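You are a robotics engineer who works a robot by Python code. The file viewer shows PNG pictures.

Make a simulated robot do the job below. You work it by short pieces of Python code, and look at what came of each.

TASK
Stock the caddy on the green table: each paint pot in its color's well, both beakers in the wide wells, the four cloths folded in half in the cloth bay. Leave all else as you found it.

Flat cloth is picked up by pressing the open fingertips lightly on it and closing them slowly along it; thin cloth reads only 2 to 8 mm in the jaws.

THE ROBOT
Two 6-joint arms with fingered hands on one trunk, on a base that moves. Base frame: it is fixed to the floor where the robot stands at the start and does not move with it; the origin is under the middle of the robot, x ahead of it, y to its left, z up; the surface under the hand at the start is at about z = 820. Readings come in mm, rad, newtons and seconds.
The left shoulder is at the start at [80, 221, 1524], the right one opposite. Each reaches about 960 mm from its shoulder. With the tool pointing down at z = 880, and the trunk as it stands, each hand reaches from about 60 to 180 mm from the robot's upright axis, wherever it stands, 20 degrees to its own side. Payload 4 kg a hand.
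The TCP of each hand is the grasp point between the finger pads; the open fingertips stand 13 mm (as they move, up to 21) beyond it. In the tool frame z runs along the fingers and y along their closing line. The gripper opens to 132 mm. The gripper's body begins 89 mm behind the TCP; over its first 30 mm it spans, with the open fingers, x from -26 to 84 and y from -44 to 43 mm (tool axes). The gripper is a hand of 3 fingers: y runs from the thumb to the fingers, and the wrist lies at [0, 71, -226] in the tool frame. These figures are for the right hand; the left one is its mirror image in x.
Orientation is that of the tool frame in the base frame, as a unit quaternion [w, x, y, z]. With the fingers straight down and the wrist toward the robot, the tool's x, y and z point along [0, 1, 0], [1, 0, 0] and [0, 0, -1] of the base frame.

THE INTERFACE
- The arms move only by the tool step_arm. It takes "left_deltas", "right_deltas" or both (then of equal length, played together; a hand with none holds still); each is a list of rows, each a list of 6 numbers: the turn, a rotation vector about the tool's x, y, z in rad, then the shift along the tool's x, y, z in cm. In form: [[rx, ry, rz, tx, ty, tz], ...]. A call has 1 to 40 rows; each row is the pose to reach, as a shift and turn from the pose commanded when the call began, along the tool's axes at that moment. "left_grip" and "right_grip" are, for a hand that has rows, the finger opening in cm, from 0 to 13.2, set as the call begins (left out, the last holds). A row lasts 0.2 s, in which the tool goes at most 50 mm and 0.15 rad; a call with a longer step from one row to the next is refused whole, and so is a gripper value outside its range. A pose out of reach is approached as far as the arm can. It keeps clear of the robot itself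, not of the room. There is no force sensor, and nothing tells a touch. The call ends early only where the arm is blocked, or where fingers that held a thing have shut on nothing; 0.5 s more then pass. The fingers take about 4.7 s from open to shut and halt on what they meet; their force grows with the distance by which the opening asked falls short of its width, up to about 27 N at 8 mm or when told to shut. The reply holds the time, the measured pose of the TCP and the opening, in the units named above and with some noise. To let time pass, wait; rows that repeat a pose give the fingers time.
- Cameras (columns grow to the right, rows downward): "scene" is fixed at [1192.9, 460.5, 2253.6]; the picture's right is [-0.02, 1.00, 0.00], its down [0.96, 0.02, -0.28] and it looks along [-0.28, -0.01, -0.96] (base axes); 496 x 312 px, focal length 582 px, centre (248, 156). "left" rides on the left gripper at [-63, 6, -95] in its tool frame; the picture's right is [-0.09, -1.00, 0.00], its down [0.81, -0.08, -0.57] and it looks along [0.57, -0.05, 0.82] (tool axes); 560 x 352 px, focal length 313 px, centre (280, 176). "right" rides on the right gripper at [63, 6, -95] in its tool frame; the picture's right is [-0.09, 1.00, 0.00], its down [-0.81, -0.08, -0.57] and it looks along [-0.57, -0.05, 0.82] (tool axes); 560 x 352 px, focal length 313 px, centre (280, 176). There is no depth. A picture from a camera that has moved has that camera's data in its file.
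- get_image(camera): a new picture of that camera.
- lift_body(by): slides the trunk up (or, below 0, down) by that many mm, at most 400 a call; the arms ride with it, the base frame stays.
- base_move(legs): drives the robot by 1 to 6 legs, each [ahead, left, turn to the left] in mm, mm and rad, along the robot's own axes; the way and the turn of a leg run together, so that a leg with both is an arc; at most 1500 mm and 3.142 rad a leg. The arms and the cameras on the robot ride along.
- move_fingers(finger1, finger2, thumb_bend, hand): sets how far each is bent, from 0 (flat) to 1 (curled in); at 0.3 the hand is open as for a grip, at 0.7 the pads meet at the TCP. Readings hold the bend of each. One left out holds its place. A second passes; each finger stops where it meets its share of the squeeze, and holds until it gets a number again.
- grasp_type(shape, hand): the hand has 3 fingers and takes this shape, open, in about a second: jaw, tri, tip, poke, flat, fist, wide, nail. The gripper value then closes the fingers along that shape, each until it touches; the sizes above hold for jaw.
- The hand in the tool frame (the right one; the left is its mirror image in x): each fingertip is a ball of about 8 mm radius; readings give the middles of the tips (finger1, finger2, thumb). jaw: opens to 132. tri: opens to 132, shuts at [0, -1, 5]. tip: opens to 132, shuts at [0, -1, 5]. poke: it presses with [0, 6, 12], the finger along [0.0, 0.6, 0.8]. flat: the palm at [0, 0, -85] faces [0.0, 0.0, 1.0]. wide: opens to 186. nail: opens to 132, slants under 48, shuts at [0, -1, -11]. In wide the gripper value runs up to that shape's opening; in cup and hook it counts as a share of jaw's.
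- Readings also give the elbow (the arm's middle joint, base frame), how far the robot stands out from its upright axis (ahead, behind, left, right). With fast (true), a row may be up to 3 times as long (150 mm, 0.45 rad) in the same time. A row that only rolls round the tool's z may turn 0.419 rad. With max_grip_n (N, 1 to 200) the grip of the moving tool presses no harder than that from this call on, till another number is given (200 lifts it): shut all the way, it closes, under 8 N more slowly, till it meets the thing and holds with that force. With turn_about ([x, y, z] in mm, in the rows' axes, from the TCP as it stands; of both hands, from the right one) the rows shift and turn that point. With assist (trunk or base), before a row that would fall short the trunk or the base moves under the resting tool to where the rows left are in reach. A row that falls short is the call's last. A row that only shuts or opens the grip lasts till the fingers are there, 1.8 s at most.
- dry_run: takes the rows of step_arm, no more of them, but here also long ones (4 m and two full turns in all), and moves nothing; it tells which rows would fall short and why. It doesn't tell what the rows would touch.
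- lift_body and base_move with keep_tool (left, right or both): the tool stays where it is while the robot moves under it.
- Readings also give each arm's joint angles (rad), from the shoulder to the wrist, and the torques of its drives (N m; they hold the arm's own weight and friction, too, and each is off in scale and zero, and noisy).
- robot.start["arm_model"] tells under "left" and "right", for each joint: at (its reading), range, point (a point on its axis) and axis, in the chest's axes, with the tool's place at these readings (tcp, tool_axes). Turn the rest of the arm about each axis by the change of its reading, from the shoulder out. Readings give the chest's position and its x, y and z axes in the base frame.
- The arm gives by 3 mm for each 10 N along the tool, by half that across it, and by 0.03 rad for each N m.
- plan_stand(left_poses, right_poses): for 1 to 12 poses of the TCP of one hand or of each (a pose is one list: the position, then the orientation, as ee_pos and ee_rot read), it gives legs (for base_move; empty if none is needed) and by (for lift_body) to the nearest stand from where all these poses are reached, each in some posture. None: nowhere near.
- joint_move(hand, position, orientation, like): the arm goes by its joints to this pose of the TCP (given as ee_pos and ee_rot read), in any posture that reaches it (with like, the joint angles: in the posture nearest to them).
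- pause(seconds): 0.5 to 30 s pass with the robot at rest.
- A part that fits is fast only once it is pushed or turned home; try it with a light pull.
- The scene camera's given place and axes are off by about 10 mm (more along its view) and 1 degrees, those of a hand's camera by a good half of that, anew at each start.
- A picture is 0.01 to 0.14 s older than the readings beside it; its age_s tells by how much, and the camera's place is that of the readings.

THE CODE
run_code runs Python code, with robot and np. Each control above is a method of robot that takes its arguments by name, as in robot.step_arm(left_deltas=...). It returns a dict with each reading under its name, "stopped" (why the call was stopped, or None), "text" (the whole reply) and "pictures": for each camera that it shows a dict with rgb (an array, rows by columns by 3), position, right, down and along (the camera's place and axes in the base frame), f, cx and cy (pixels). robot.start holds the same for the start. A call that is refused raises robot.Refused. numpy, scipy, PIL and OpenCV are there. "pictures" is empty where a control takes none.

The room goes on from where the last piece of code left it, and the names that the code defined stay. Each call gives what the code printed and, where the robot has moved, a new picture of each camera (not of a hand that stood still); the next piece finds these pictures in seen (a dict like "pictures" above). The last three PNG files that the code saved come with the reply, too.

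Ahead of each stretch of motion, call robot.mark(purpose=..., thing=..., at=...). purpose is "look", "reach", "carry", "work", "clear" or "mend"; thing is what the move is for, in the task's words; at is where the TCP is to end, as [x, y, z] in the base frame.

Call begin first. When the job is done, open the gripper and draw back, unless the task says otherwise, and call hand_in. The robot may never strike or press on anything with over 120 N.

Request:
begin()

```text
The code runs in /workdir/runs/start0.
time_s: 0.0
left_ee_pos: [728.1, 221.6, 992.9]
left_ee_rot: [0.175, 0.685, 0.685, 0.175]
left_opening: 132.0
left_shape: jaw
left_bend: [0.3, 0.3, 0.3]
left_fingertips: [[-12.0, 73.9, 5.4], [11.9, 73.1, 5.5], [-0.2, -74.9, 3.9]]
left_joint angles: [0.0, 0.641, 0.0, 0.988, 0.0, -1.824, 0.0]
left_joint torques: [0.36, 21.34, 0.96, 8.13, -0.17, 0.14, -0.16]
left_elbow: [333.9, 221.0, 1246.0]
right_ee_pos: [565.4, 46.6, 950.2]
right_ee_rot: [0.001, 0.706, 0.708, -0.001]
right_opening: 132.0
right_shape: jaw
right_bend: [0.3, 0.3, 0.3]
right_fingertips: [[12.2, 74.3, 4.5], [-11.5, 74.1, 5.1], [0.3, -75.4, 3.9]]
right_joint angles: [-0.45, 0.749, 0.0, 0.648, 0.314, -2.021, 0.494]
right_joint torques: [-1.69, 17.47, 1.32, 8.15, 0.14, -0.56, -0.01]
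right_elbow: [335.0, -98.0, 1275.0]
trunk travel left (down, up): [-776.0, 64.0]
robot x, y, heading: [1.0, 1.5, -0.0]
stands out: [810.0, 290.0, 290.0, 320.0]
chest position: [5.4, 1.2, 1523.8]
chest axes: [[1.0, 0.0, -0.0035], [0.0, 1.0, -0.0008], [0.0035, 0.0008, 1.0]]
at 0 s; pictures: scene, right, left
```

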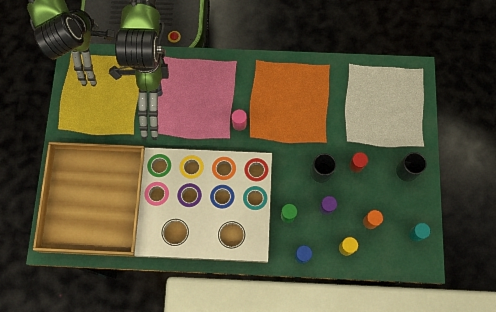

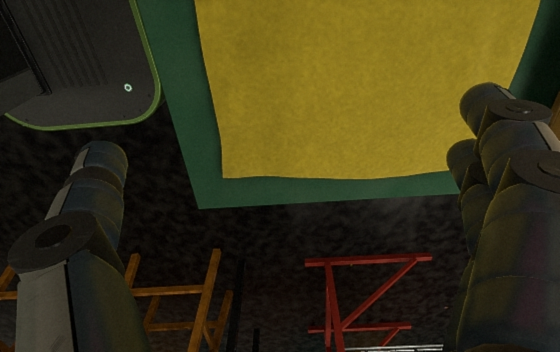

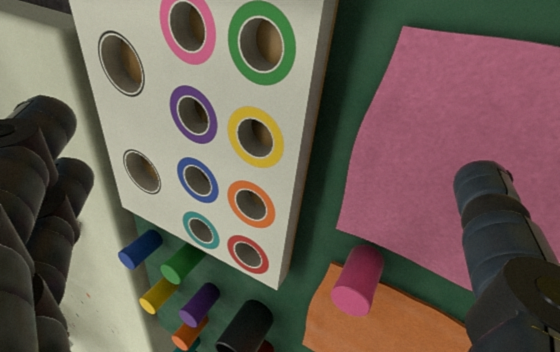

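```python
from PIL import Image
import json
S=robot.start
print([k for k in S.keys()])
for c,p in S['pictures'].items():
    print(c,{k:(v if k!='rgb' else v.shape) for k,v in p.items()})
print(json.dumps(S['arm_model']))
def save(p,name,s=3,crop=None):
    im=Image.fromarray(np.asarray(p['rgb']).astype(np.uint8))
    if crop: im=im.crop(crop)
    im=im.resize((int(im.width*s),int(im.height*s)),Image.BICUBIC)
    im.save(name)
save(S['pictures']['scene'],'scene.png',3)
save(S['pictures']['left'],'left.png',2.5)
save(S['pictures']['right'],'right.png',2.5)
```

```text
['stopped', 'text', 'time_s', 'left_ee_pos', 'left_ee_rot', 'left_opening', 'left_shape', 'left_bend', 'left_fingertips', 'left_joint angles', 'left_joint torques', 'left_elbow', 'right_ee_pos', 'right_ee_rot', 'right_opening', 'right_shape', 'right_bend', 'right_fingertips', 'right_joint angles', 'right_joint torques', 'right_elbow', 'trunk travel left (down, up)', 'robot x, y, heading', 'stands out', 'chest position', 'chest axes', 'pictures', 'arm_model']
scene {'position': array([1192.9,  460.5, 2253.6]), 'right': array([-0.0229,  0.9997,  0.    ]), 'down': array([ 0.9597,  0.022 , -0.2803]), 'along': array([-0.2802, -0.0064, -0.9599]), 'f': 582.2, 'cx': 248.0, 'cy': 156.0, 'age_s': 0.09, 'rgb': (312, 496, 3)}
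right {'position': array([ 571.3,  110.3, 1044.7]), 'right': array([ 9.957e-01, -9.300e-02,  7.000e-04]), 'down': array([-0.0763, -0.8137,  0.5763]), 'along': array([-0.053 , -0.5739, -0.8172]), 'f': 312.9, 'cx': 280.0, 'cy': 176.0, 'age_s': 0.068, 'rgb': (352, 560, 3)}
left {'position': array([ 688.3,  158. , 1079.5]), 'right': array([-0.874 , -0.0923, -0.4771]), 'down': array([-0.3414,  0.8154,  0.4677]), 'along': array([ 0.3459,  0.5715, -0.7441]), 'f': 312.9, 'cx': 280.0, 'cy': 176.0, 'age_s': 0.077, 'rgb': (352, 560, 3)}
{"left": {"at": [0.0, 0.64001, 0.0, 0.98803, -0.00017, -1.82404, 0.00017], "range": [[-1.8675, 1.8675], [-1.15192, 2.16421], [0.0, 0.0], [0.03491, 2.56563], [-2.86234, 2.86234], [-2.00713, 2.00713], [-3.00197, 3.00197]], "point": [[74.2, 219.6, 104.2], [74.6, 219.7, 0.6], [142.1, 219.7, -89.4], [330.0, 219.9, -276.6], [441.5, 219.9, -307.9], [673.7, 219.9, -293.7], [660.3, 220.0, -362.5]], "axis": [[-0.0035, -0.0008, 1.0], [0.0, -1.0, -0.0008], [0.0, 0.0, 0.0], [0.0, -1.0, -0.0008], [-0.9982, 0.0, -0.0607], [0.0, -1.0, -0.0009], [0.1913, -0.0009, 0.9815]], "slides": [false, false, false, false, false, false, false], "tcp": [721.1, 220.1, -525.4], "tool_axes": [[-0.0001, 1.0, 0.0009], [0.8749, -0.0003, 0.4843], [0.4843, 0.0009, -0.8749]]}, "right": {"at": [-0.45012, 0.74875, 0.0, 0.64699, 0.31381, -2.02057, 0.4948], "range": [[-1.8675, 1.8675], [-1.15192, 2.16421], [0.0, 0.0], [0.03491, 2.56563], [-2.86234, 2.86234], [-2.00713, 2.00713], [-3.00197, 3.00197]], "point": [[74.2, -222.1, 103.8], [74.6, -222.0, 0.2], [143.8, -188.6, -81.9], [330.3, -98.7, -247.6], [421.6, -54.6, -303.7], [627.9, 45.1, -343.4], [583.3, 45.1, -397.3]], "axis": [[0.0035, 0.0008, -1.0], [0.4351, -0.9004, 0.0008], [0.0, 0.0, 0.0], [0.4351, -0.9004, 0.0008], [0.8872, 0.4286, -0.1707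], [0.3666, -0.8796, -0.3033], [-0.638, -0.0003, -0.7701]], "slides": [false, false, false, false, false, false, false], "tcp": [558.6, 45.1, -569.5], "tool_axes": [[-0.001, 1.0, 0.0004], [1.0, 0.001, 0.0063], [0.0063, 0.0004, -1.0]]}}
at 0 s; pictures: scene.png, left.png, right.png
```

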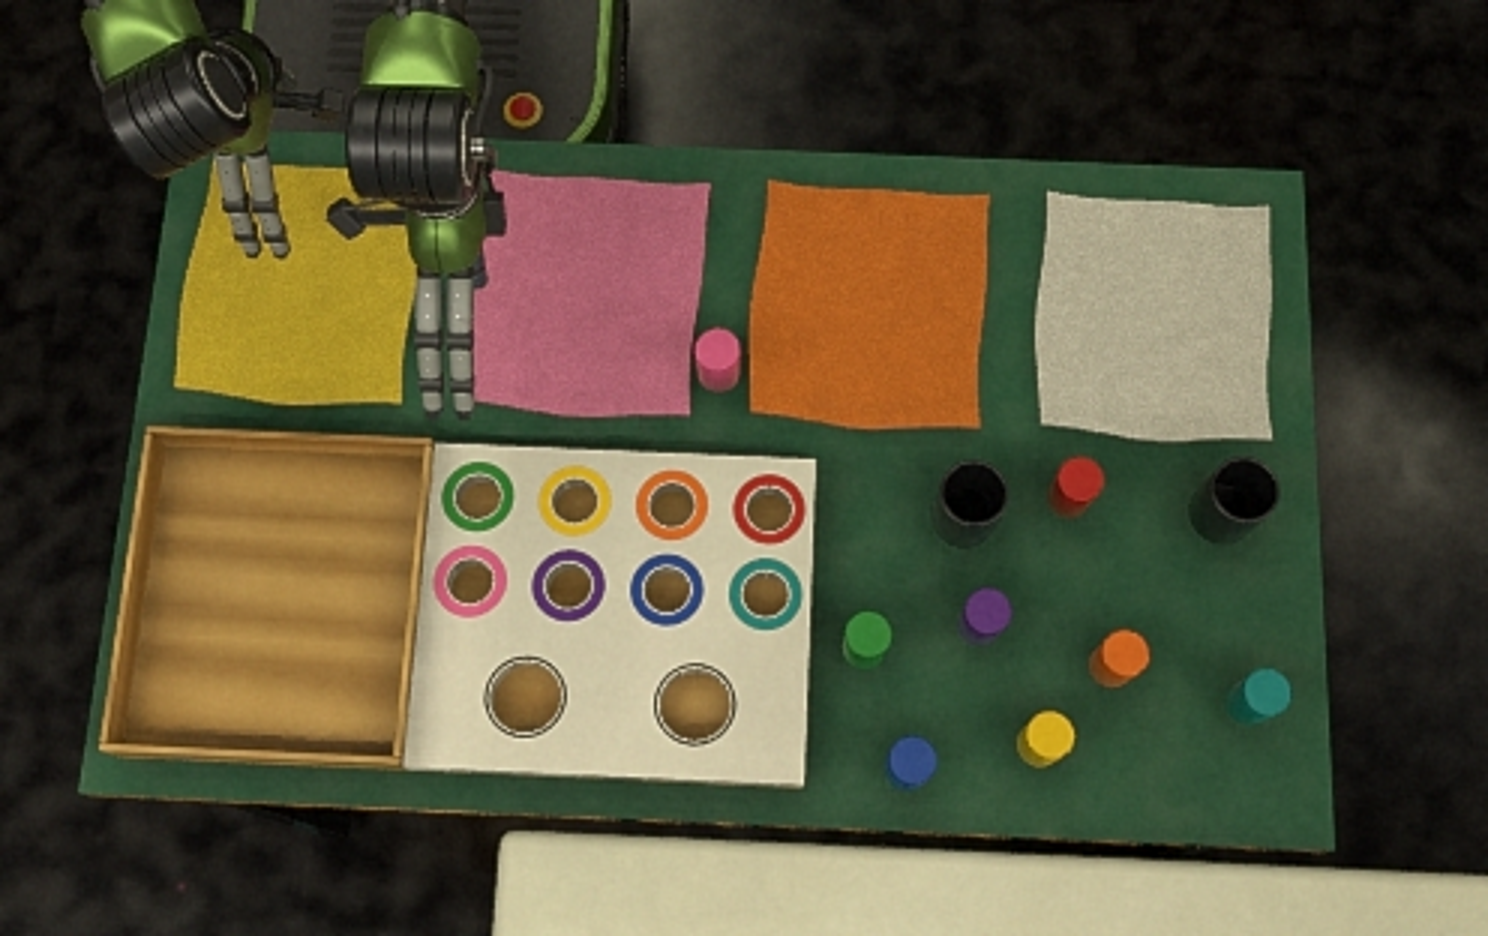

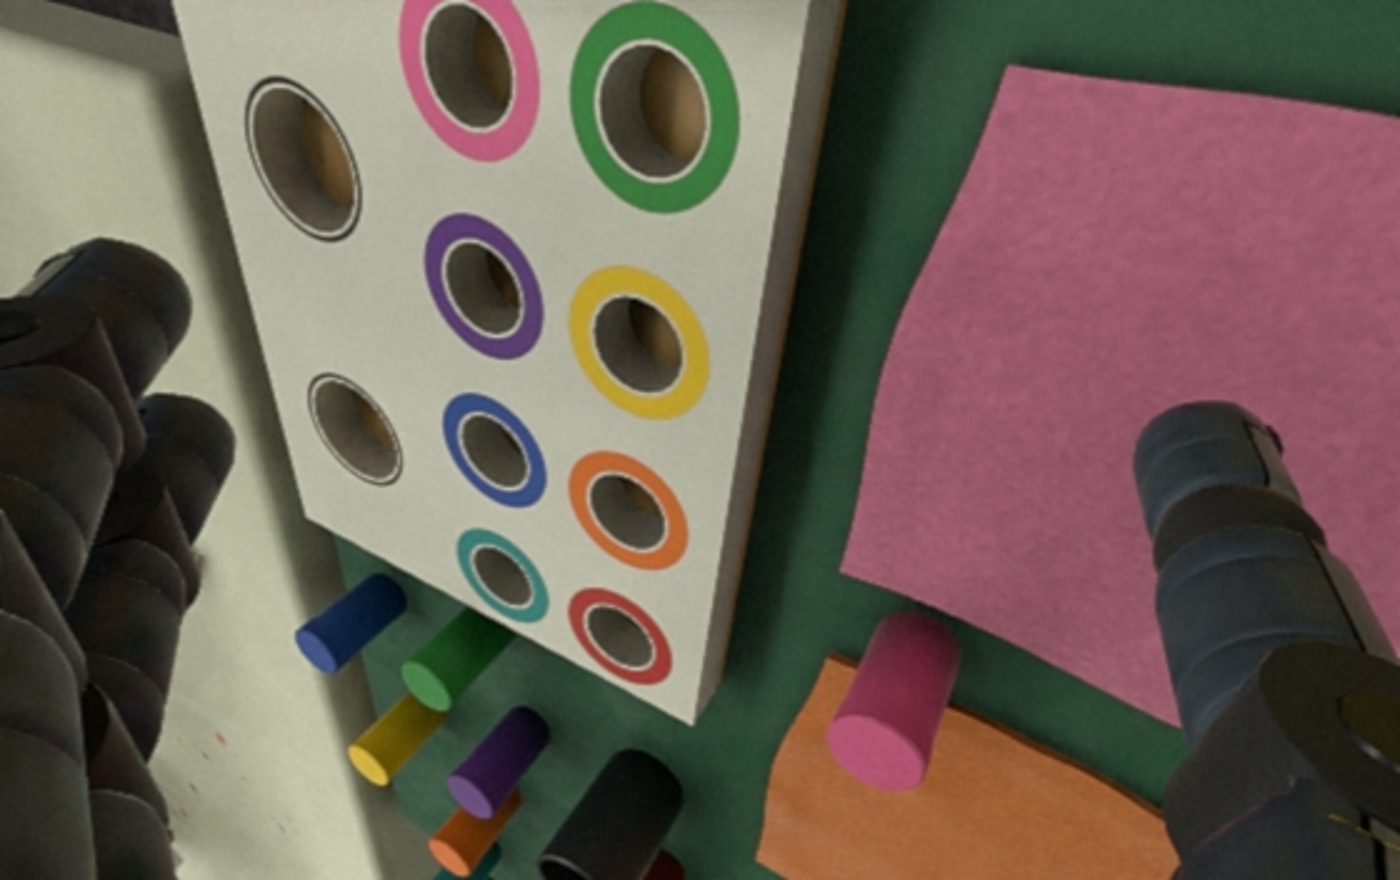

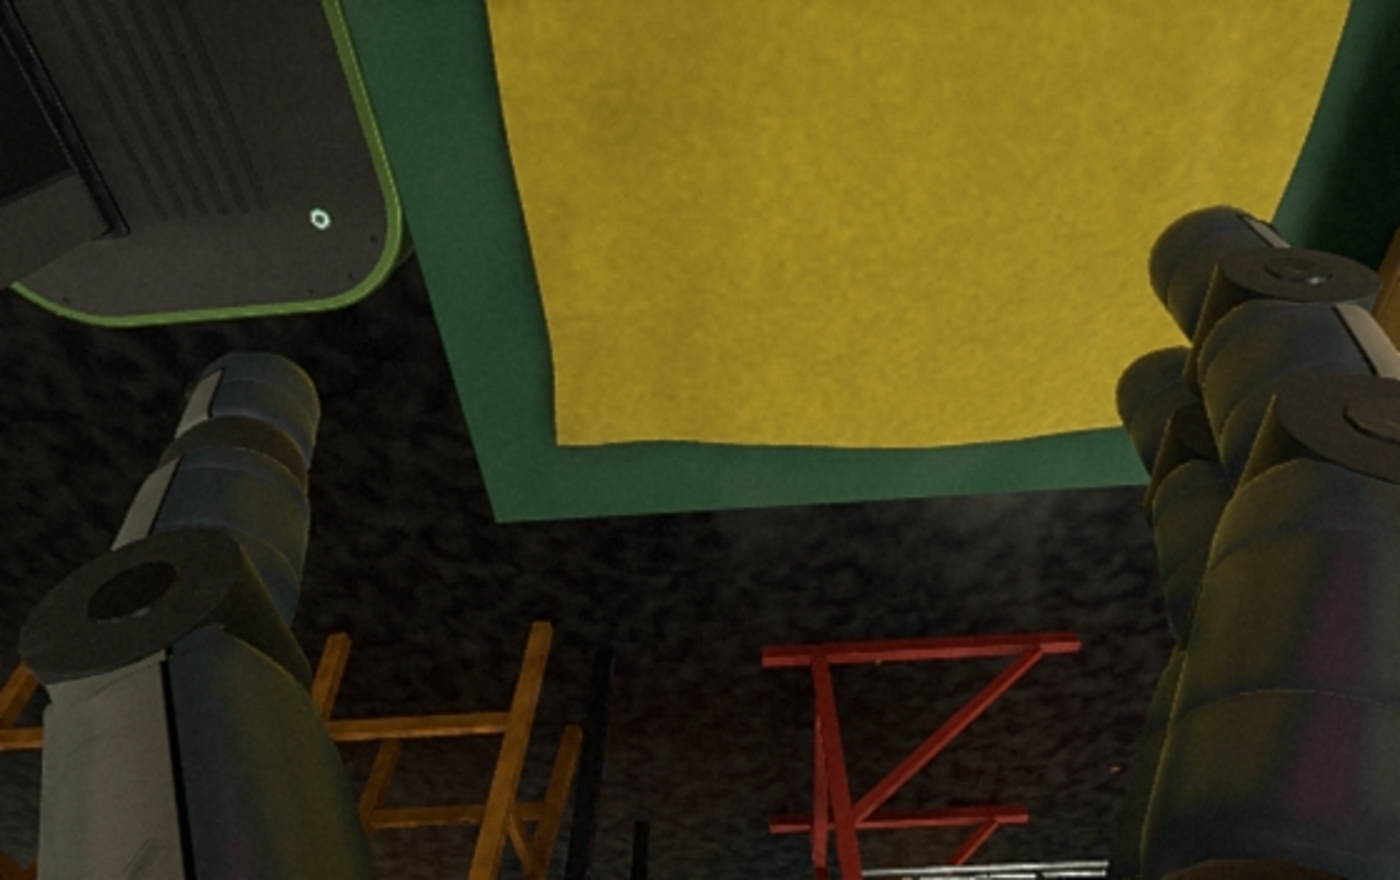

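```python
import cv2, time
from scipy.spatial.transform import Rotation as Rot, Slerp
np.set_printoptions(precision=1,suppress=True,linewidth=160)
def grab(cam,n=6):
    ps=[robot.get_image(camera=cam) for _ in range(n)]
    p=dict(ps[-1]['pictures'][cam])
    p['rgb']=np.mean([q['pictures'][cam]['rgb'].astype(float) for q in ps],0)
    for k in ['position','right','down','along']:
        p[k]=np.mean([q['pictures'][cam][k] for q in ps],0)
    return p
def ray(p,u,v):
    d=p['along']+p['right']*(u-p['cx'])/p['f']+p['down']*(v-p['cy'])/p['f']
    return d/np.linalg.norm(d)
def onz(p,u,v,z):
    d=ray(p,u,v); return p['position']+d*(z-p['position'][2])/d[2]
def proj(p,X):
    X=np.asarray(X,float)-p['position']
    a=X@p['along']
    return np.stack([p['cx']+p['f']*(X@p['right'])/a,p['cy']+p['f']*(X@p['down'])/a],-1)
t0=time.time()
sc0=grab('scene',10); L0=grab('left',6); R0=grab('right',6)
print(time.time()-t0)
r=robot.get_image(camera='scene'); print(r['text'])
save(sc0,'a.png',6,(20,40,280,280))
save(sc0,'b.png',6,(220,40,460,300))
P=sc0
for n,(u,v) in dict(tl=(176,133),tr=(1303,171),bl=(79,793),br=(1334,850),y1=(213,166),y3=(174,387),y4=(402,403),p2=(710,184),p4=(690,415),p3=(474,401),o1=(768,181),o2=(990,196),o3=(750,411),o4=(980,428),w1=(1047,191),w2=(1270,207),w3=(1041,423),w4=(1272,439)).items():
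    print(n,onz(P,u/3,v/3,820))
```

```text
9.849049806594849
taken
tl [470.2 -70.7 820. ]
tr [484.6 947.4 820. ]
bl [1061.3  -81.9  820. ]
br [1083.3  932.3  820. ]
y1 [502.1 -33.6 820. ]
y3 [712.6 -44.7 820. ]
y4 [722.7 154.  820. ]
p2 [509.6 414.3 820. ]
p4 [727.9 403.3 820. ]
p3 [719.4 216.1 820. ]
o1 [505.4 466.3 820. ]
o2 [515.6 665.4 820. ]
o3 [723.1 454.9 820. ]
o4 [733.9 653.2 820. ]
w1 [509.5 716.6 820. ]
w2 [520.6 915.5 820. ]
w3 [728.2 705.8 820. ]
w4 [738.1 903.9 820. ]
at 0 s; pictures: a.png, b.png
```

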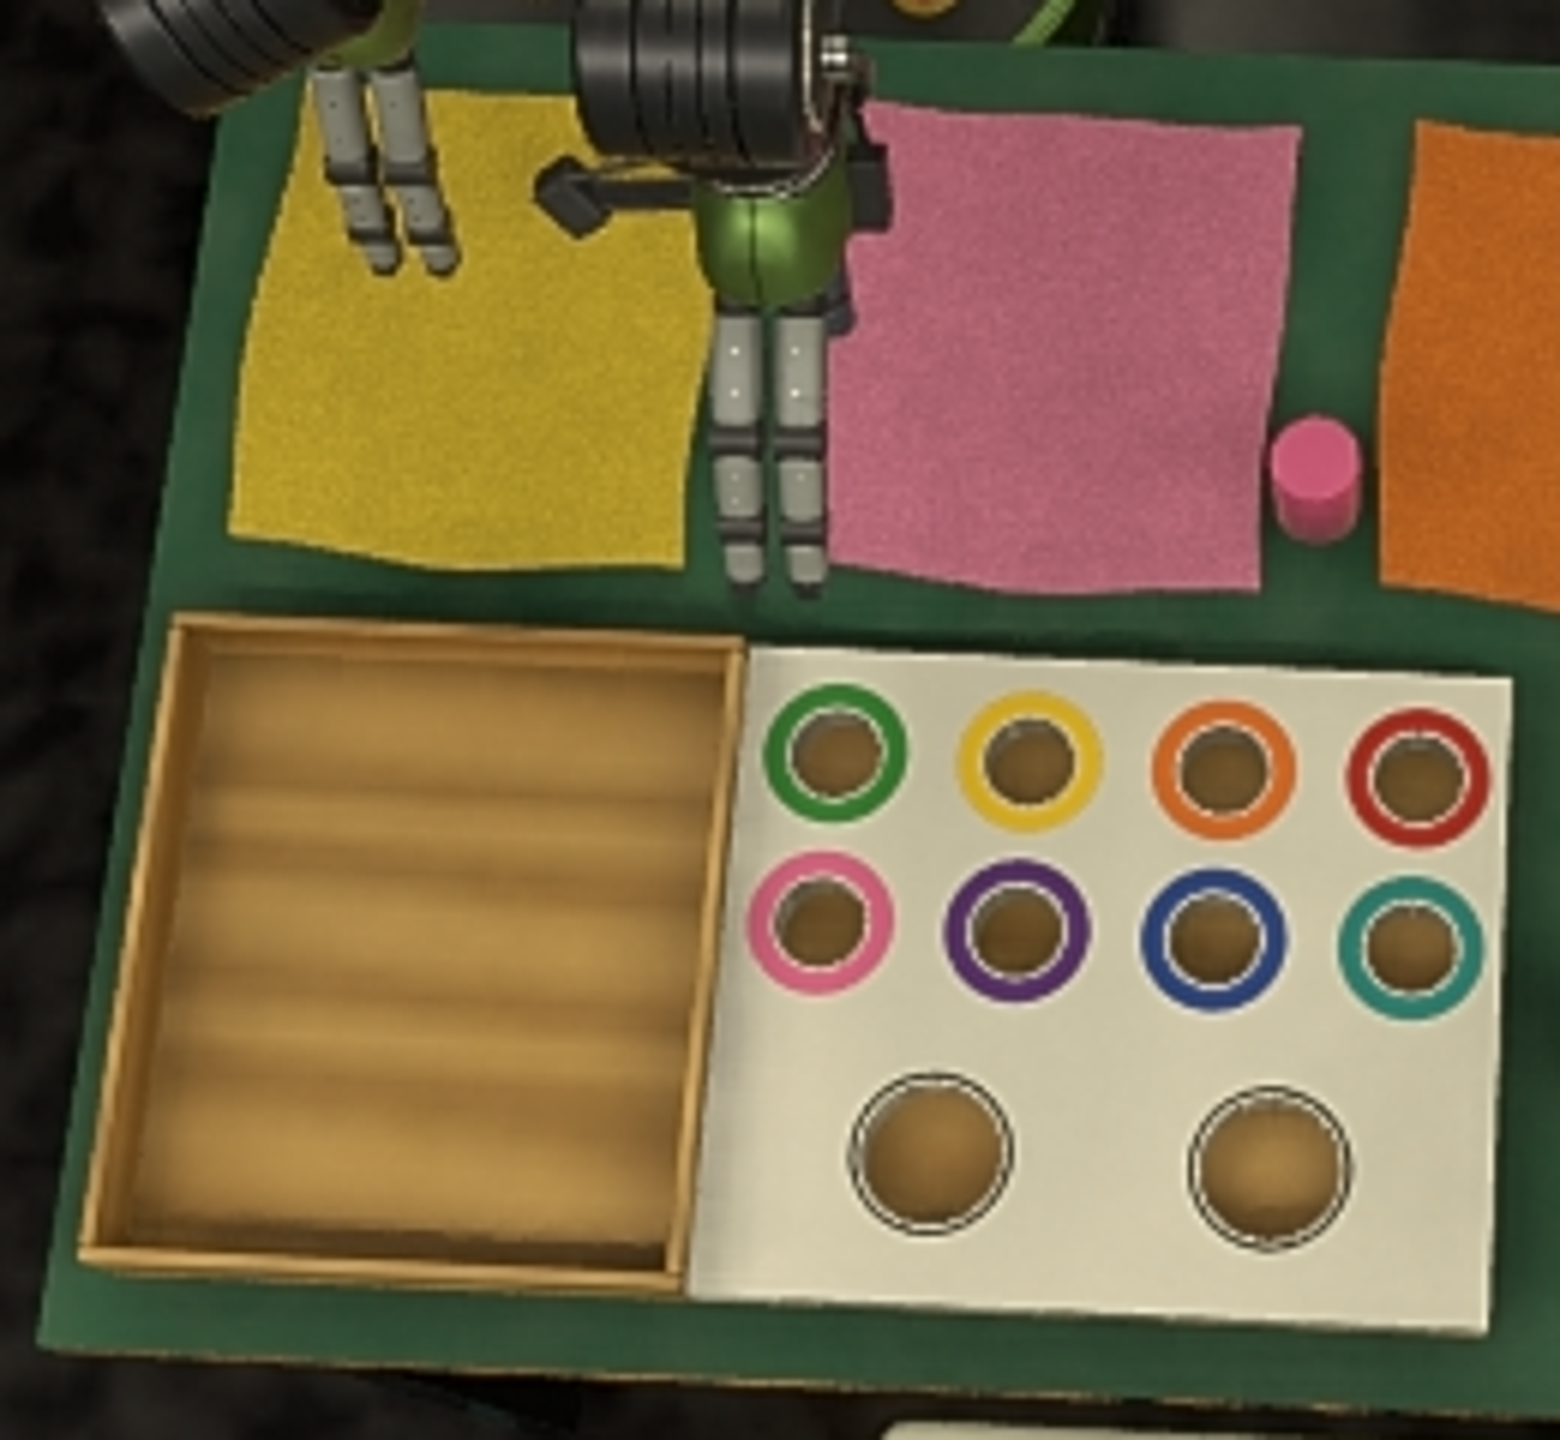

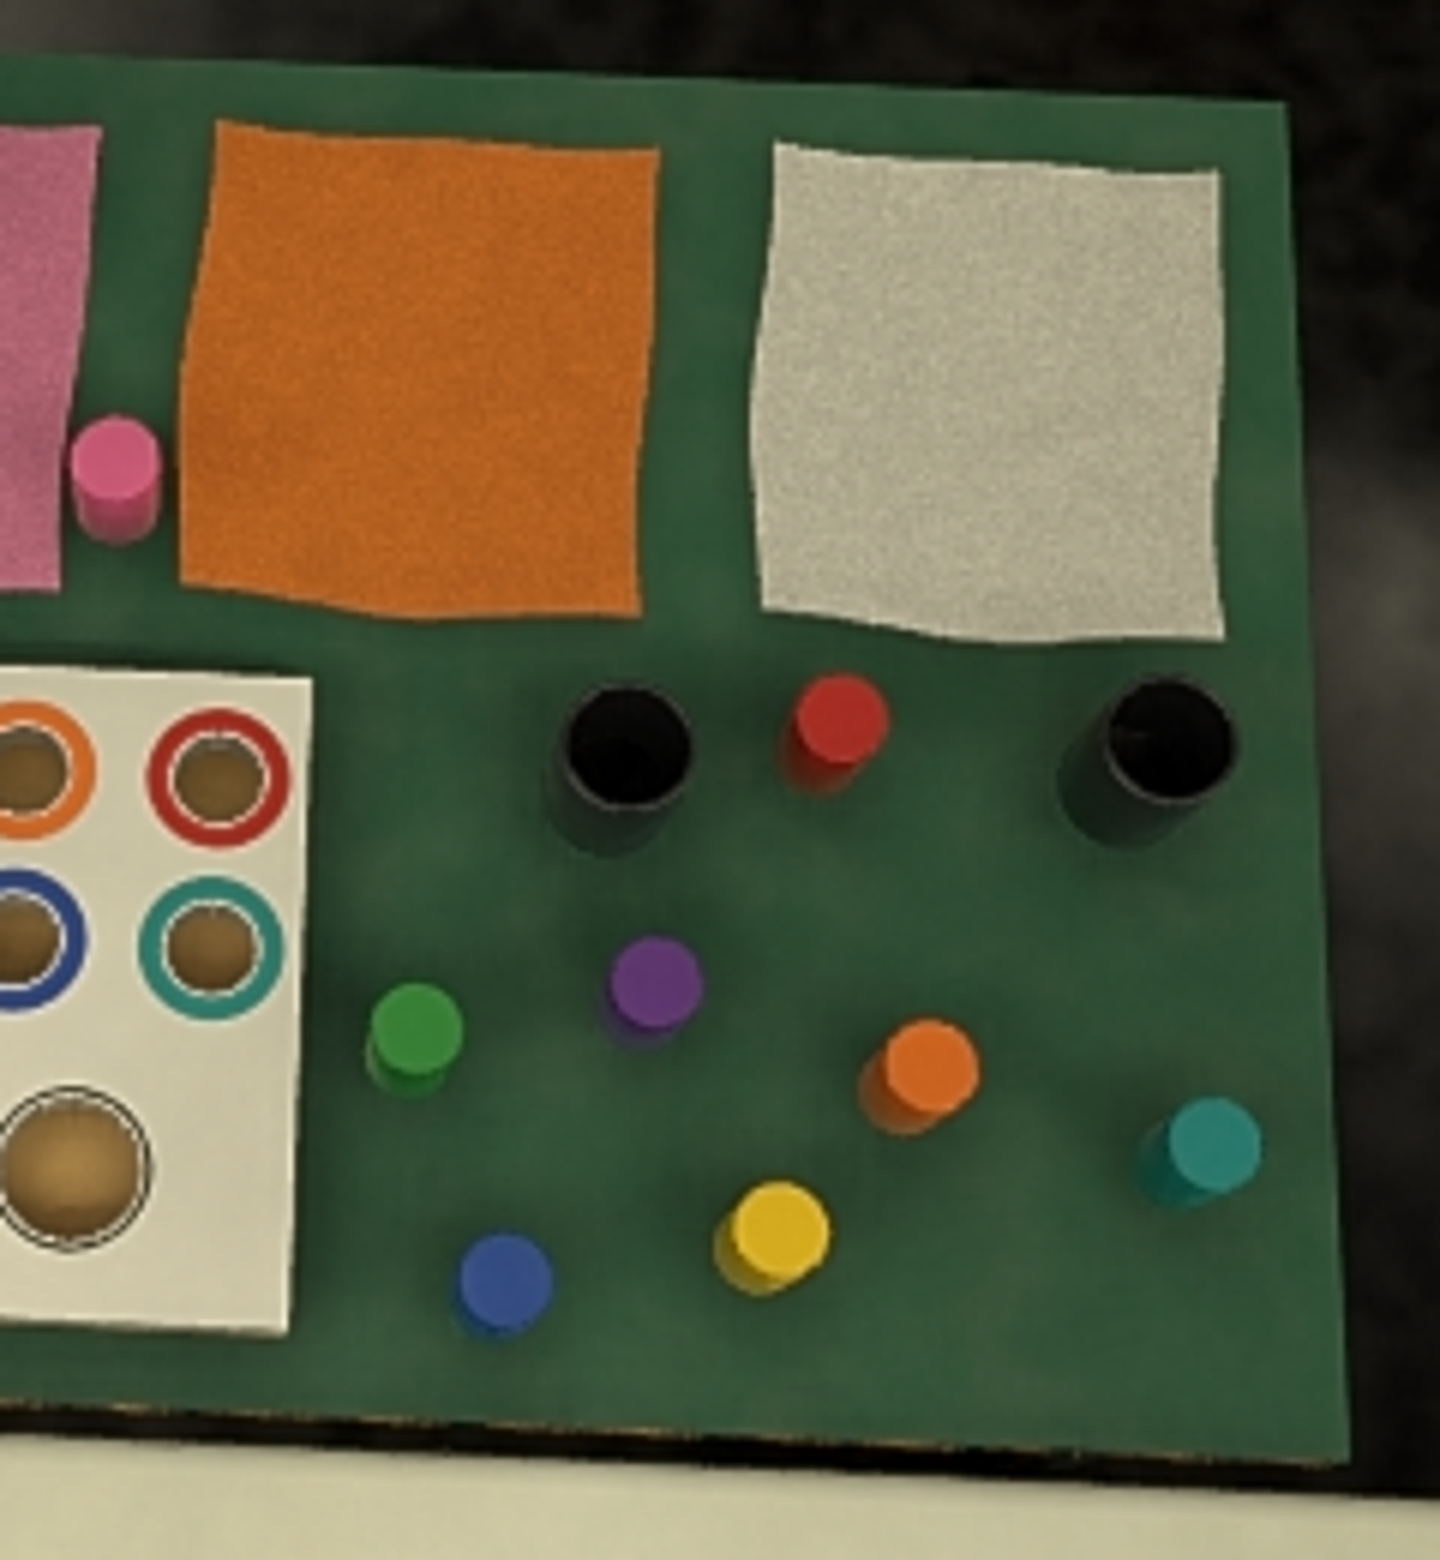

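```python
def tri(obs):
    A=np.zeros((3,3)); b=np.zeros(3)
    for p,u,v in obs:
        d=ray(p,u,v); M=np.eye(3)-np.outer(d,d); A+=M; b+=M@p['position']
    X=np.linalg.solve(A,b)
    return X,[np.linalg.norm(proj(p,X)-[u,v]) for p,u,v in obs]
a=lambda u,v:(20+u/6,40+v/6)
b=lambda u,v:(220+u/6,40+v/6)
l=lambda u,v:(u/2.5,v/2.5)
pairs=dict(wg=(a(836,753),l(653,110)),wy=(a(1030,761),l(638,345)),wo=(a(1224,770),l(627,512)),wr=(a(1418,778),l(620,637)),
 wp=(a(821,922),l(469,65)),wv=(a(1017,930),l(484,288)),wb=(a(1214,939),l(494,451)),wt=(a(1411,947),l(503,576)),
 W1=(a(931,1153),l(303,160)),W2=(a(1270,1167),l(356,430)),
 pink=(b(116,457),l(876,757)),green=(b(416,1027),l(426,686)),blue=(b(506,1279),l(316,651)),yellow=(b(781,1228),l(369,764)),purple=(b(656,982),l(471,796)),orange=(b(931,1065),l(451,855)),
 cp3=(a(828,563),l(1007,66)),cp4=(a(1259,591),l(840,572)),co3=(b(180,581),l(830,655)),co4=(b(641,616),l(756,860)),cad=(a(1513,679),l(693,724)),cad2=(a(1486,1334),l(306,517)))
for n,(s,q) in pairs.items():
    X,e=tri([(sc0,*s),(L0,*q)]); print(n,X,np.array(e))
save(L0,'a.png',3)
save(R0,'b.png',3)
```

```text
wg [818.  223.1 854.7] [ 3.5 11.7]
wy [819.9 306.2 852.7] [2.8 7.3]
wo [821.6 388.8 852.6] [2.2 4.8]
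wr [822.6 470.5 852.6] [1.7 3.4]
wp [889.7 221.7 858.4] [ 3.7 11.6]
wv [892.  303.7 856.2] [3.1 7.6]
wb [894.  385.9 855.3] [2.6 5.4]
wt [895.1 467.8 854.6] [2.2 4. ]
W1 [983.7 272.8 859.7] [3.6 9. ]
W2 [986.9 411.1 857.4] [2.8 5.1]
pink [689.9 426.7 878.6] [0.8 2.2]
green [931.7 550.3 885.5] [1.8 3. ]
blue [1030.5  584.9  885.9] [2.1 3. ]
yellow [1007.8  693.4  884.4] [1.8 2.3]
purple [910.1 647.2 883.3] [1.3 2. ]
orange [941.1 755.9 881.8] [1.4 1.9]
cp3 [721.4 203.1 804.4] [ 4.7 16.7]
cp4 [731.2 401.2 818.5] [1.4 3.3]
co3 [725.5 453.6 818.4] [1.4 3. ]
co4 [735.9 653.  820.1] [0.8 1.3]
cad [777.9 510.2 850.3] [1.5 2.9]
cad2 [1050.1  500.2  858. ] [2.  3.1]
at 0 s; pictures: a.png, b.png
```

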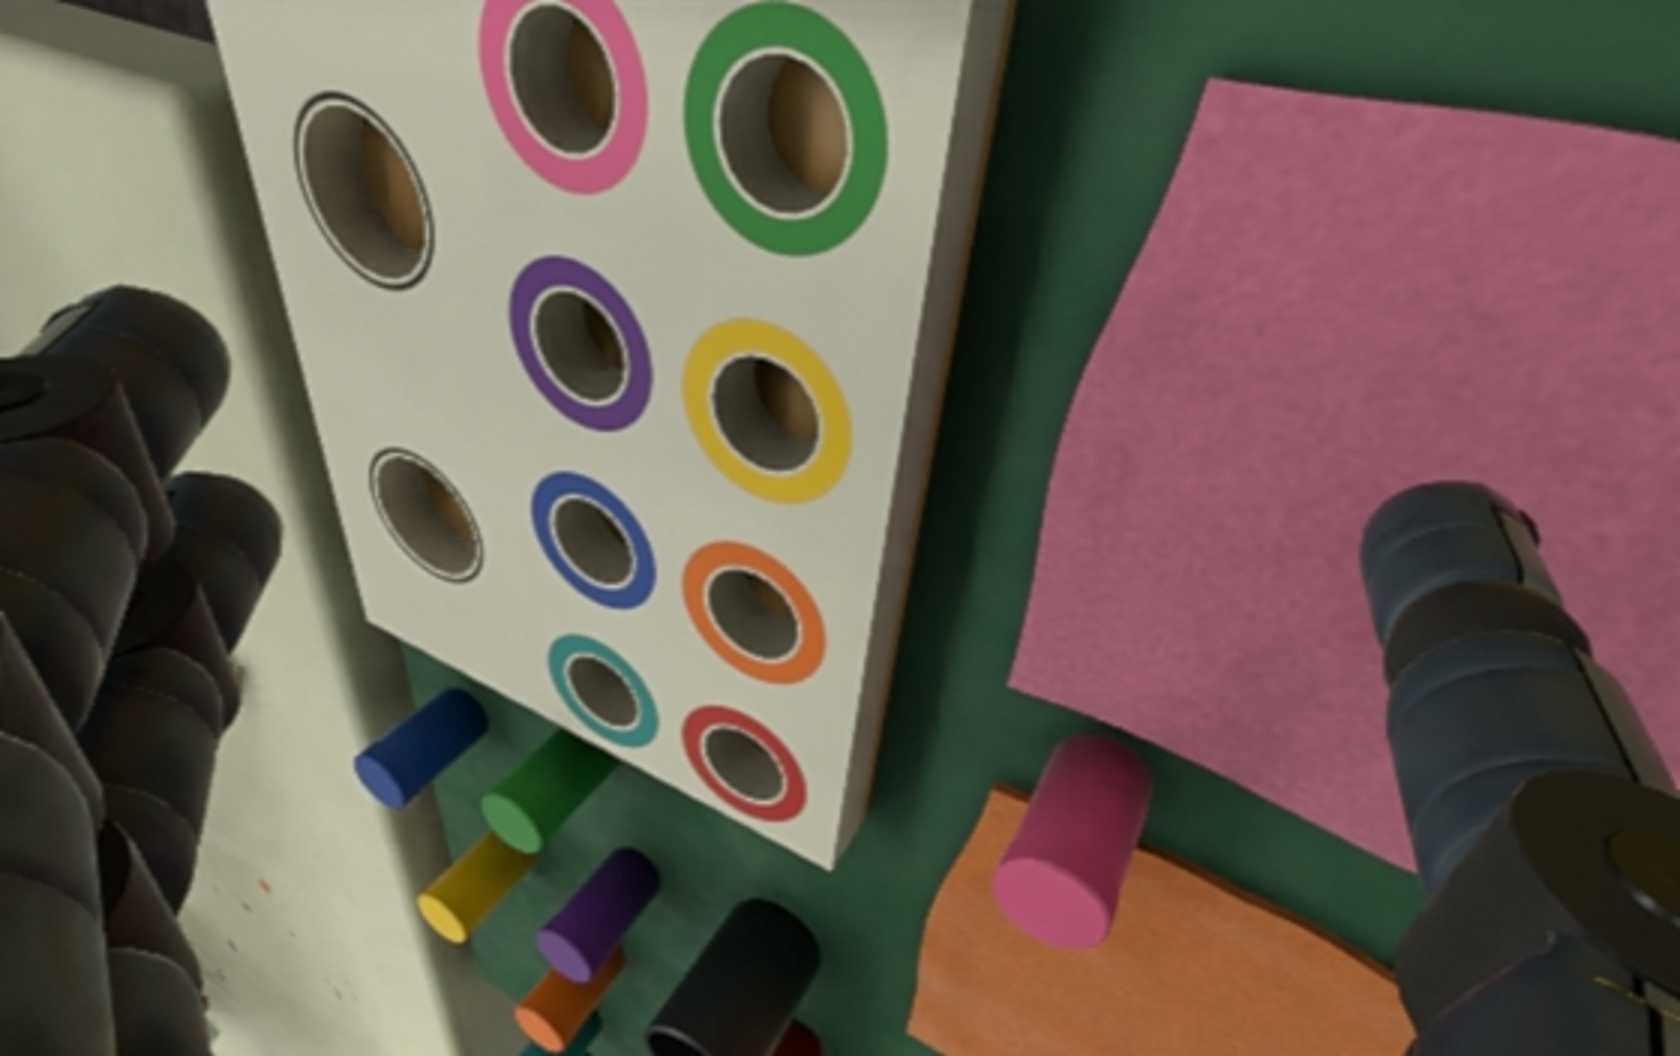

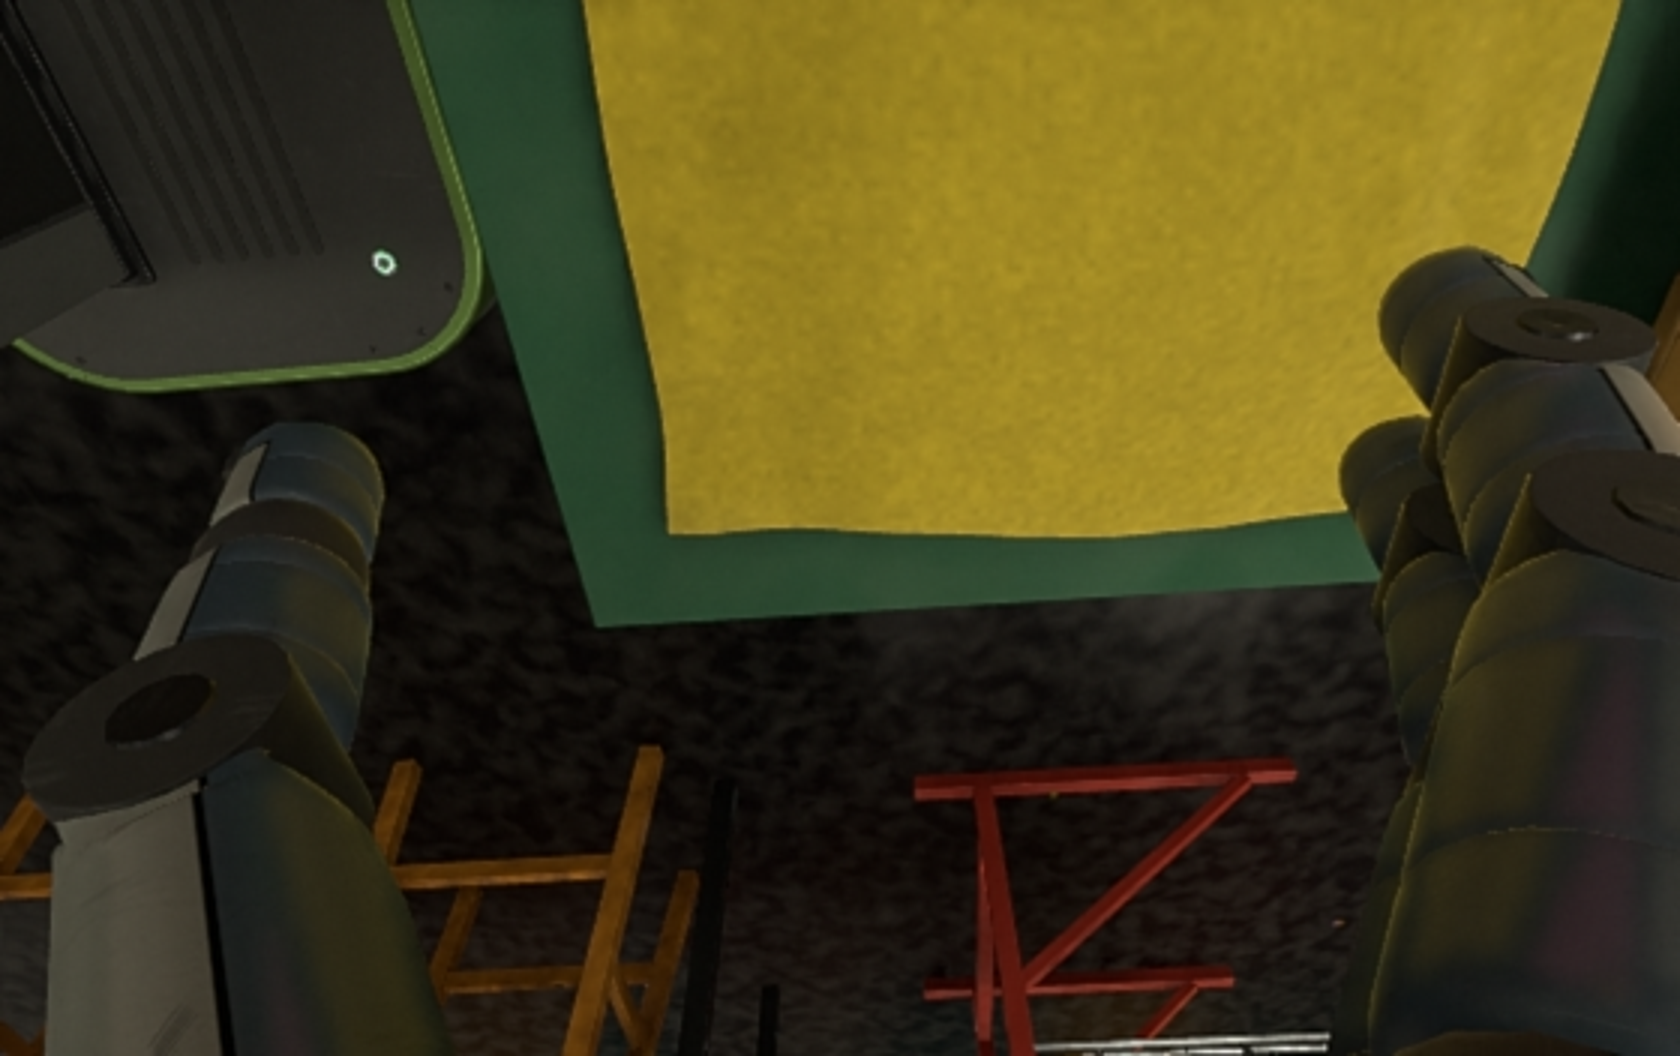

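```python
from scipy.optimize import least_squares
AM=S['arm_model']
def q2R(q): return Rot.from_quat([q[1],q[2],q[3],q[0]]).as_matrix()
def R2q(R):
    x,y,z,w=Rot.from_matrix(R).as_quat(); return [w,x,y,z]
def rodr(a,t):
    K=np.array([[0,-a[2],a[1]],[a[2],0,-a[0]],[-a[1],a[0],0]]); return np.eye(3)+np.sin(t)*K+(1-np.cos(t))*K@K
MOD={}
for h in ['left','right']:
    m=AM[h]; ax=np.array(m['axis'],float)
    for i in range(7):
        if np.linalg.norm(ax[i])>0: ax[i]/=np.linalg.norm(ax[i])
    MOD[h]=dict(at=np.array(m['at']),rng=np.array(m['range']),pt=np.array(m['point']),ax=ax,tcp=np.array(m['tcp']),R=np.array(m['tool_axes']).T)
IDX=[0,1,3,4,5,6]
def fk(h,q,full=False):
    m=MOD[h]; R=np.eye(3); t=np.zeros(3); pts=[]; axs=[]
    for i in IDX:
        pts.append(R@m['pt'][i]+t); axs.append(R@m['ax'][i])
        Ri=rodr(m['ax'][i],q[i]-m['at'][i]); ti=m['pt'][i]-Ri@m['pt'][i]
        t=R@ti+t; R=R@Ri
    if full: return R@m['tcp']+t,R@m['R'],np.array(pts),np.array(axs)
    return R@m['tcp']+t,R@m['R']
def ik(h,p,R,q0,it=60):
    m=MOD[h]; q=np.array(q0,float)
    for k in range(it):
        pp,RR,pts,axs=fk(h,q,True)
        e=np.r_[(p-pp)/300,Rot.from_matrix(R@RR.T).as_rotvec()]
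        if np.linalg.norm(e)<2e-4: break
        J=np.vstack([np.cross(axs,pp-pts).T/300,axs.T])
        dq=np.linalg.solve(J.T@J+1e-3*np.eye(6),J.T@e)
        dq*=min(1,0.4/np.abs(dq).max())
        q[IDX]+=dq; q=np.clip(q,m['rng'][:,0],m['rng'][:,1])
    return q,np.linalg.norm(e)
def margin(h,q):
    m=MOD[h]; return np.minimum(q-m['rng'][:,0],m['rng'][:,1]-q)[IDX].min()
R_DOWN=np.array([[0,1,0],[1,0,0],[0,0,-1.]]).T
def Rz(a): return rodr(np.array([0,0,1.]),a)
def Ry(a): return rodr(np.array([0,1.,0]),a)
def Rx(a): return rodr(np.array([1.,0,0]),a)
def down(yawdeg): return Rz(np.radians(yawdeg))@R_DOWN
np.set_printoptions(precision=2)
for h in MOD:
    p,R=fk(h,S[h+'_joint angles']); C=np.array(S['chest axes']).T
    print(h,C@p+S['chest position'],S[h+'_ee_pos'])
# reach map: left arm, radial distance ahead of the chest, by yaw and chest height
for zc in [1524,1400,1300,1200,1100]:
    print('chest z',zc)
    for yaw in [0,-45,-90,-120,-150,45,90,120,150]:
        row=''
        for x in range(350,1001,50):
            best=None
            for q6 in [-1.5,1.5]:
                q,e=ik('left',np.array([x,220,900-zc]),down(yaw),[0,.8,0,.9,0,-1.5,q6],40)
                if e<1e-3: best=max(best or 0,margin('left',q))
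            row+=' %4.2f'%best if best is not None else '  -- '
        print('%5d'%yaw,row)
print('     ',''.join('%5d'%x for x in range(350,1001,50)))
```

```text
left [725.19 220.82 996.33] [728.1, 221.6, 992.9]
right [562.36  46.06 952.75] [565.4, 46.6, 950.2]
chest z 1524
    0   --   --   --   --   --  0.11  --   --   --   --   --   --   --   -- 
  -45   --   --   --   --  0.01 0.15  --   --   --   --   --   --   --   -- 
  -90  0.25 0.26 0.29 0.32 0.37 0.44 0.56  --   --   --   --   --   --   -- 
 -120  0.60 0.61 0.62 0.64 0.68 0.73 0.81 0.44  --   --   --   --   --   -- 
 -150  0.57 0.64 0.61 0.59 0.59 0.60 0.63 0.69  --   --   --   --   --   -- 
   45   --   --   --   --  0.01 0.15  --   --   --   --   --   --   --   -- 
   90  0.25 0.26 0.29 0.32 0.37 0.44 0.56  --   --   --   --   --   --   -- 
  120  0.60 0.61 0.62 0.64 0.68 0.73 0.81 0.44  --   --   --   --   --   -- 
  150  0.57 0.64 0.60 0.59 0.59 0.60 0.63 0.69  --   --   --   --   --   -- 
chest z 1400
    0   --   --   --   --   --   --   --   --   --   --   --   --   --   -- 
  -45   --   --   --   --   --   --   --   --   --   --   --   --   --   -- 
  -90   --   --  0.02 0.05 0.10 0.15 0.23 0.35  --   --   --   --   --   -- 
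 -120  0.29 0.32 0.33 0.35 0.39 0.44 0.51 0.59 0.67  --   --   --   --   -- 
 -150  0.22 0.33 0.45 0.43 0.43 0.44 0.46 0.49 0.53 0.30  --   --   --   -- 
   45   --   --   --   --   --   --   --   --   --   --   --   --   --   -- 
   90   --   --  0.02 0.05 0.10 0.15 0.23 0.35  --   --   --   --   --   -- 
  120  0.29 0.32 0.33 0.35 0.39 0.44 0.51 0.59 0.67  --   --   --   --   -- 
  150  0.22 0.33 0.45 0.43 0.43 0.44 0.46 0.49 0.53 0.30  --   --   --   -- 
chest z 1300
    0   --   --   --   --   --   --   --   --   --   --   --   --   --   -- 
  -45   --   --   --   --   --   --   --   --   --   --   --   --   --   -- 
  -90   --   --   --   --   --   --  0.04 0.14 0.29  --   --   --   --   -- 
 -120  0.04 0.06 0.09 0.13 0.17 0.23 0.30 0.39 0.50 0.45  --   --   --   -- 
 -150  0.00 0.12 0.26 0.32 0.33 0.34 0.36 0.39 0.43 0.49  --   --   --   -- 
   45   --   --   --   --   --   --   --   --   --   --   --   --   --   -- 
   90   --   --   --   --   --   --  0.04 0.14 0.29  --   --   --   --   -- 
  120  0.04 0.06 0.09 0.13 0.17 0.23 0.30 0.39 0.50 0.45  --   --   --   -- 
  150  0.00 0.12 0.26 0.32 0.33 0.34 0.36 0.39 0.43 0.49  --   --   --   -- 
chest z 1200
    0   --   --   --   --   --   --   --   --   --   --   --   --   --   -- 
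  -45   --   --   --   --   --   --   --   --   --   --   --   --   --   -- 
  -90   --   --   --   --   --   --   --   --  0.11  --   --   --   --   -- 
 -120   --   --   --   --   --  0.04 0.12 0.21 0.32 0.49  --   --   --   -- 
 -150   --   --   --  0.05 0.12 0.20 0.28 0.31 0.35 0.40 0.33  --   --   -- 
   45   --   --   --   --   --   --   --   --   --   --   --   --   --   -- 
   90   --   --   --   --   --   --   --   --  0.11  --   --   --   --   -- 
  120   --   --   --   --   --  0.04 0.12 0.21 0.32 0.49  --   --   --   -- 
  150   --   --   --  0.05 0.12 0.20 0.28 0.31 0.35 0.40 0.33  --   --   -- 
chest z 1100
    0   --   --   --   --   --   --   --   --   --   --   --   --   --   -- 
  -45   --   --   --   --   --   --   --   --   --   --   --   --   --   -- 
  -90   --   --   --   --   --   --   --   --   --   --   --   --   --   -- 
 -120   --   --   --   --   --   --   --  0.07 0.19 0.36  --   --   --   -- 
 -150   --   --   --   --   --   --  0.09 0.20 0.29 0.34 0.43  --   --   -- 
   45   --   --   --   --   --   --   --   --   --   --   --   --   --   -- 
   90   --   --   --   --   --   --   --   --   --   --   --   --   --   -- 
  120   --   --   --   --   --   --   --  0.07 0.19 0.36  --   --   --   -- 
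  150   --   --   --   --   --   --  0.09 0.20 0.29 0.34 0.43  --   --   -- 
        350  400  450  500  550  600  650  700  750  800  850  900  950 1000
at 0 s; pictures: none, as the robot has not moved
```

```python
def gam(p,g=0.45):
    q=dict(p); q['rgb']=255*(np.clip(p['rgb'],0,255)/255)**g; return q
save(gam(sc0),'a.png',3.2)
save(gam(R0),'b.png',2.8)
for z in [150,200,250,300,350,400,450]:
    print(z,'scene side',onz(sc0,607/3,20/3,z),onz(sc0,603/3,90/3,z),onz(sc0,575/3,140/3,z),'right side',onz(R0,130/3,388/3,z),onz(R0,370/3,374/3,z),'front',onz(R0,478/3,260/3,z),onz(R0,400/3,5/3,z))
q=R2q(down(-150))
print(robot.plan_stand(left_poses=[[1030,585,870]+q,[1000,860,870]+q,[890,222,900]+q,[985,272,920]+q])['text'])
```

```text
150 scene side [-49.75 246.21 150.  ] [ 55.88 245.6  150.  ] [130.48 211.8  150.  ] right side [-215.54 -268.1   150.  ] [  42.56 -276.03  150.  ] front [ 193.02 -168.24  150.  ] [196.32  49.83 150.  ]
200 scene side [-20.21 251.31 200.  ] [ 82.9  250.71 200.  ] [155.74 217.71 200.  ] right side [-171.56 -246.96  200.  ] [  72.11 -254.44  200.  ] front [ 214.16 -152.68  200.  ] [217.28  53.21 200.  ]
250 scene side [  9.32 256.4  250.  ] [109.93 255.81 250.  ] [180.99 223.62 250.  ] right side [-127.59 -225.81  250.  ] [ 101.66 -232.85  250.  ] front [ 235.3  -137.11  250.  ] [238.23  56.59 250.  ]
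300 scene side [ 38.86 261.49 300.  ] [136.95 260.92 300.  ] [206.24 229.53 300.  ] right side [ -83.62 -204.66  300.  ] [ 131.2  -211.26  300.  ] front [ 256.44 -121.54  300.  ] [259.19  59.97 300.  ]
350 scene side [ 68.4  266.59 350.  ] [163.98 266.03 350.  ] [231.49 235.45 350.  ] right side [ -39.65 -183.52  350.  ] [ 160.75 -189.67  350.  ] front [ 277.58 -105.98  350.  ] [280.14  63.35 350.  ]
400 scene side [ 97.93 271.68 400.  ] [191.   271.14 400.  ] [256.75 241.36 400.  ] right side [   4.32 -162.37  400.  ] [ 190.3  -168.08  400.  ] front [298.72 -90.41 400.  ] [301.1   66.73 400.  ]
450 scene side [127.47 276.77 450.  ] [218.03 276.25 450.  ] [282.   247.27 450.  ] right side [  48.3  -141.22  450.  ] [ 219.85 -146.49  450.  ] front [319.86 -74.85 450.  ] [322.05  70.11 450.  ]
legs: [[450.0, 300.0, 0.0], [0.0, 0.0, -0.262]]
by: -200.0
at 0 s; pictures: scene, a.png, b.png
```

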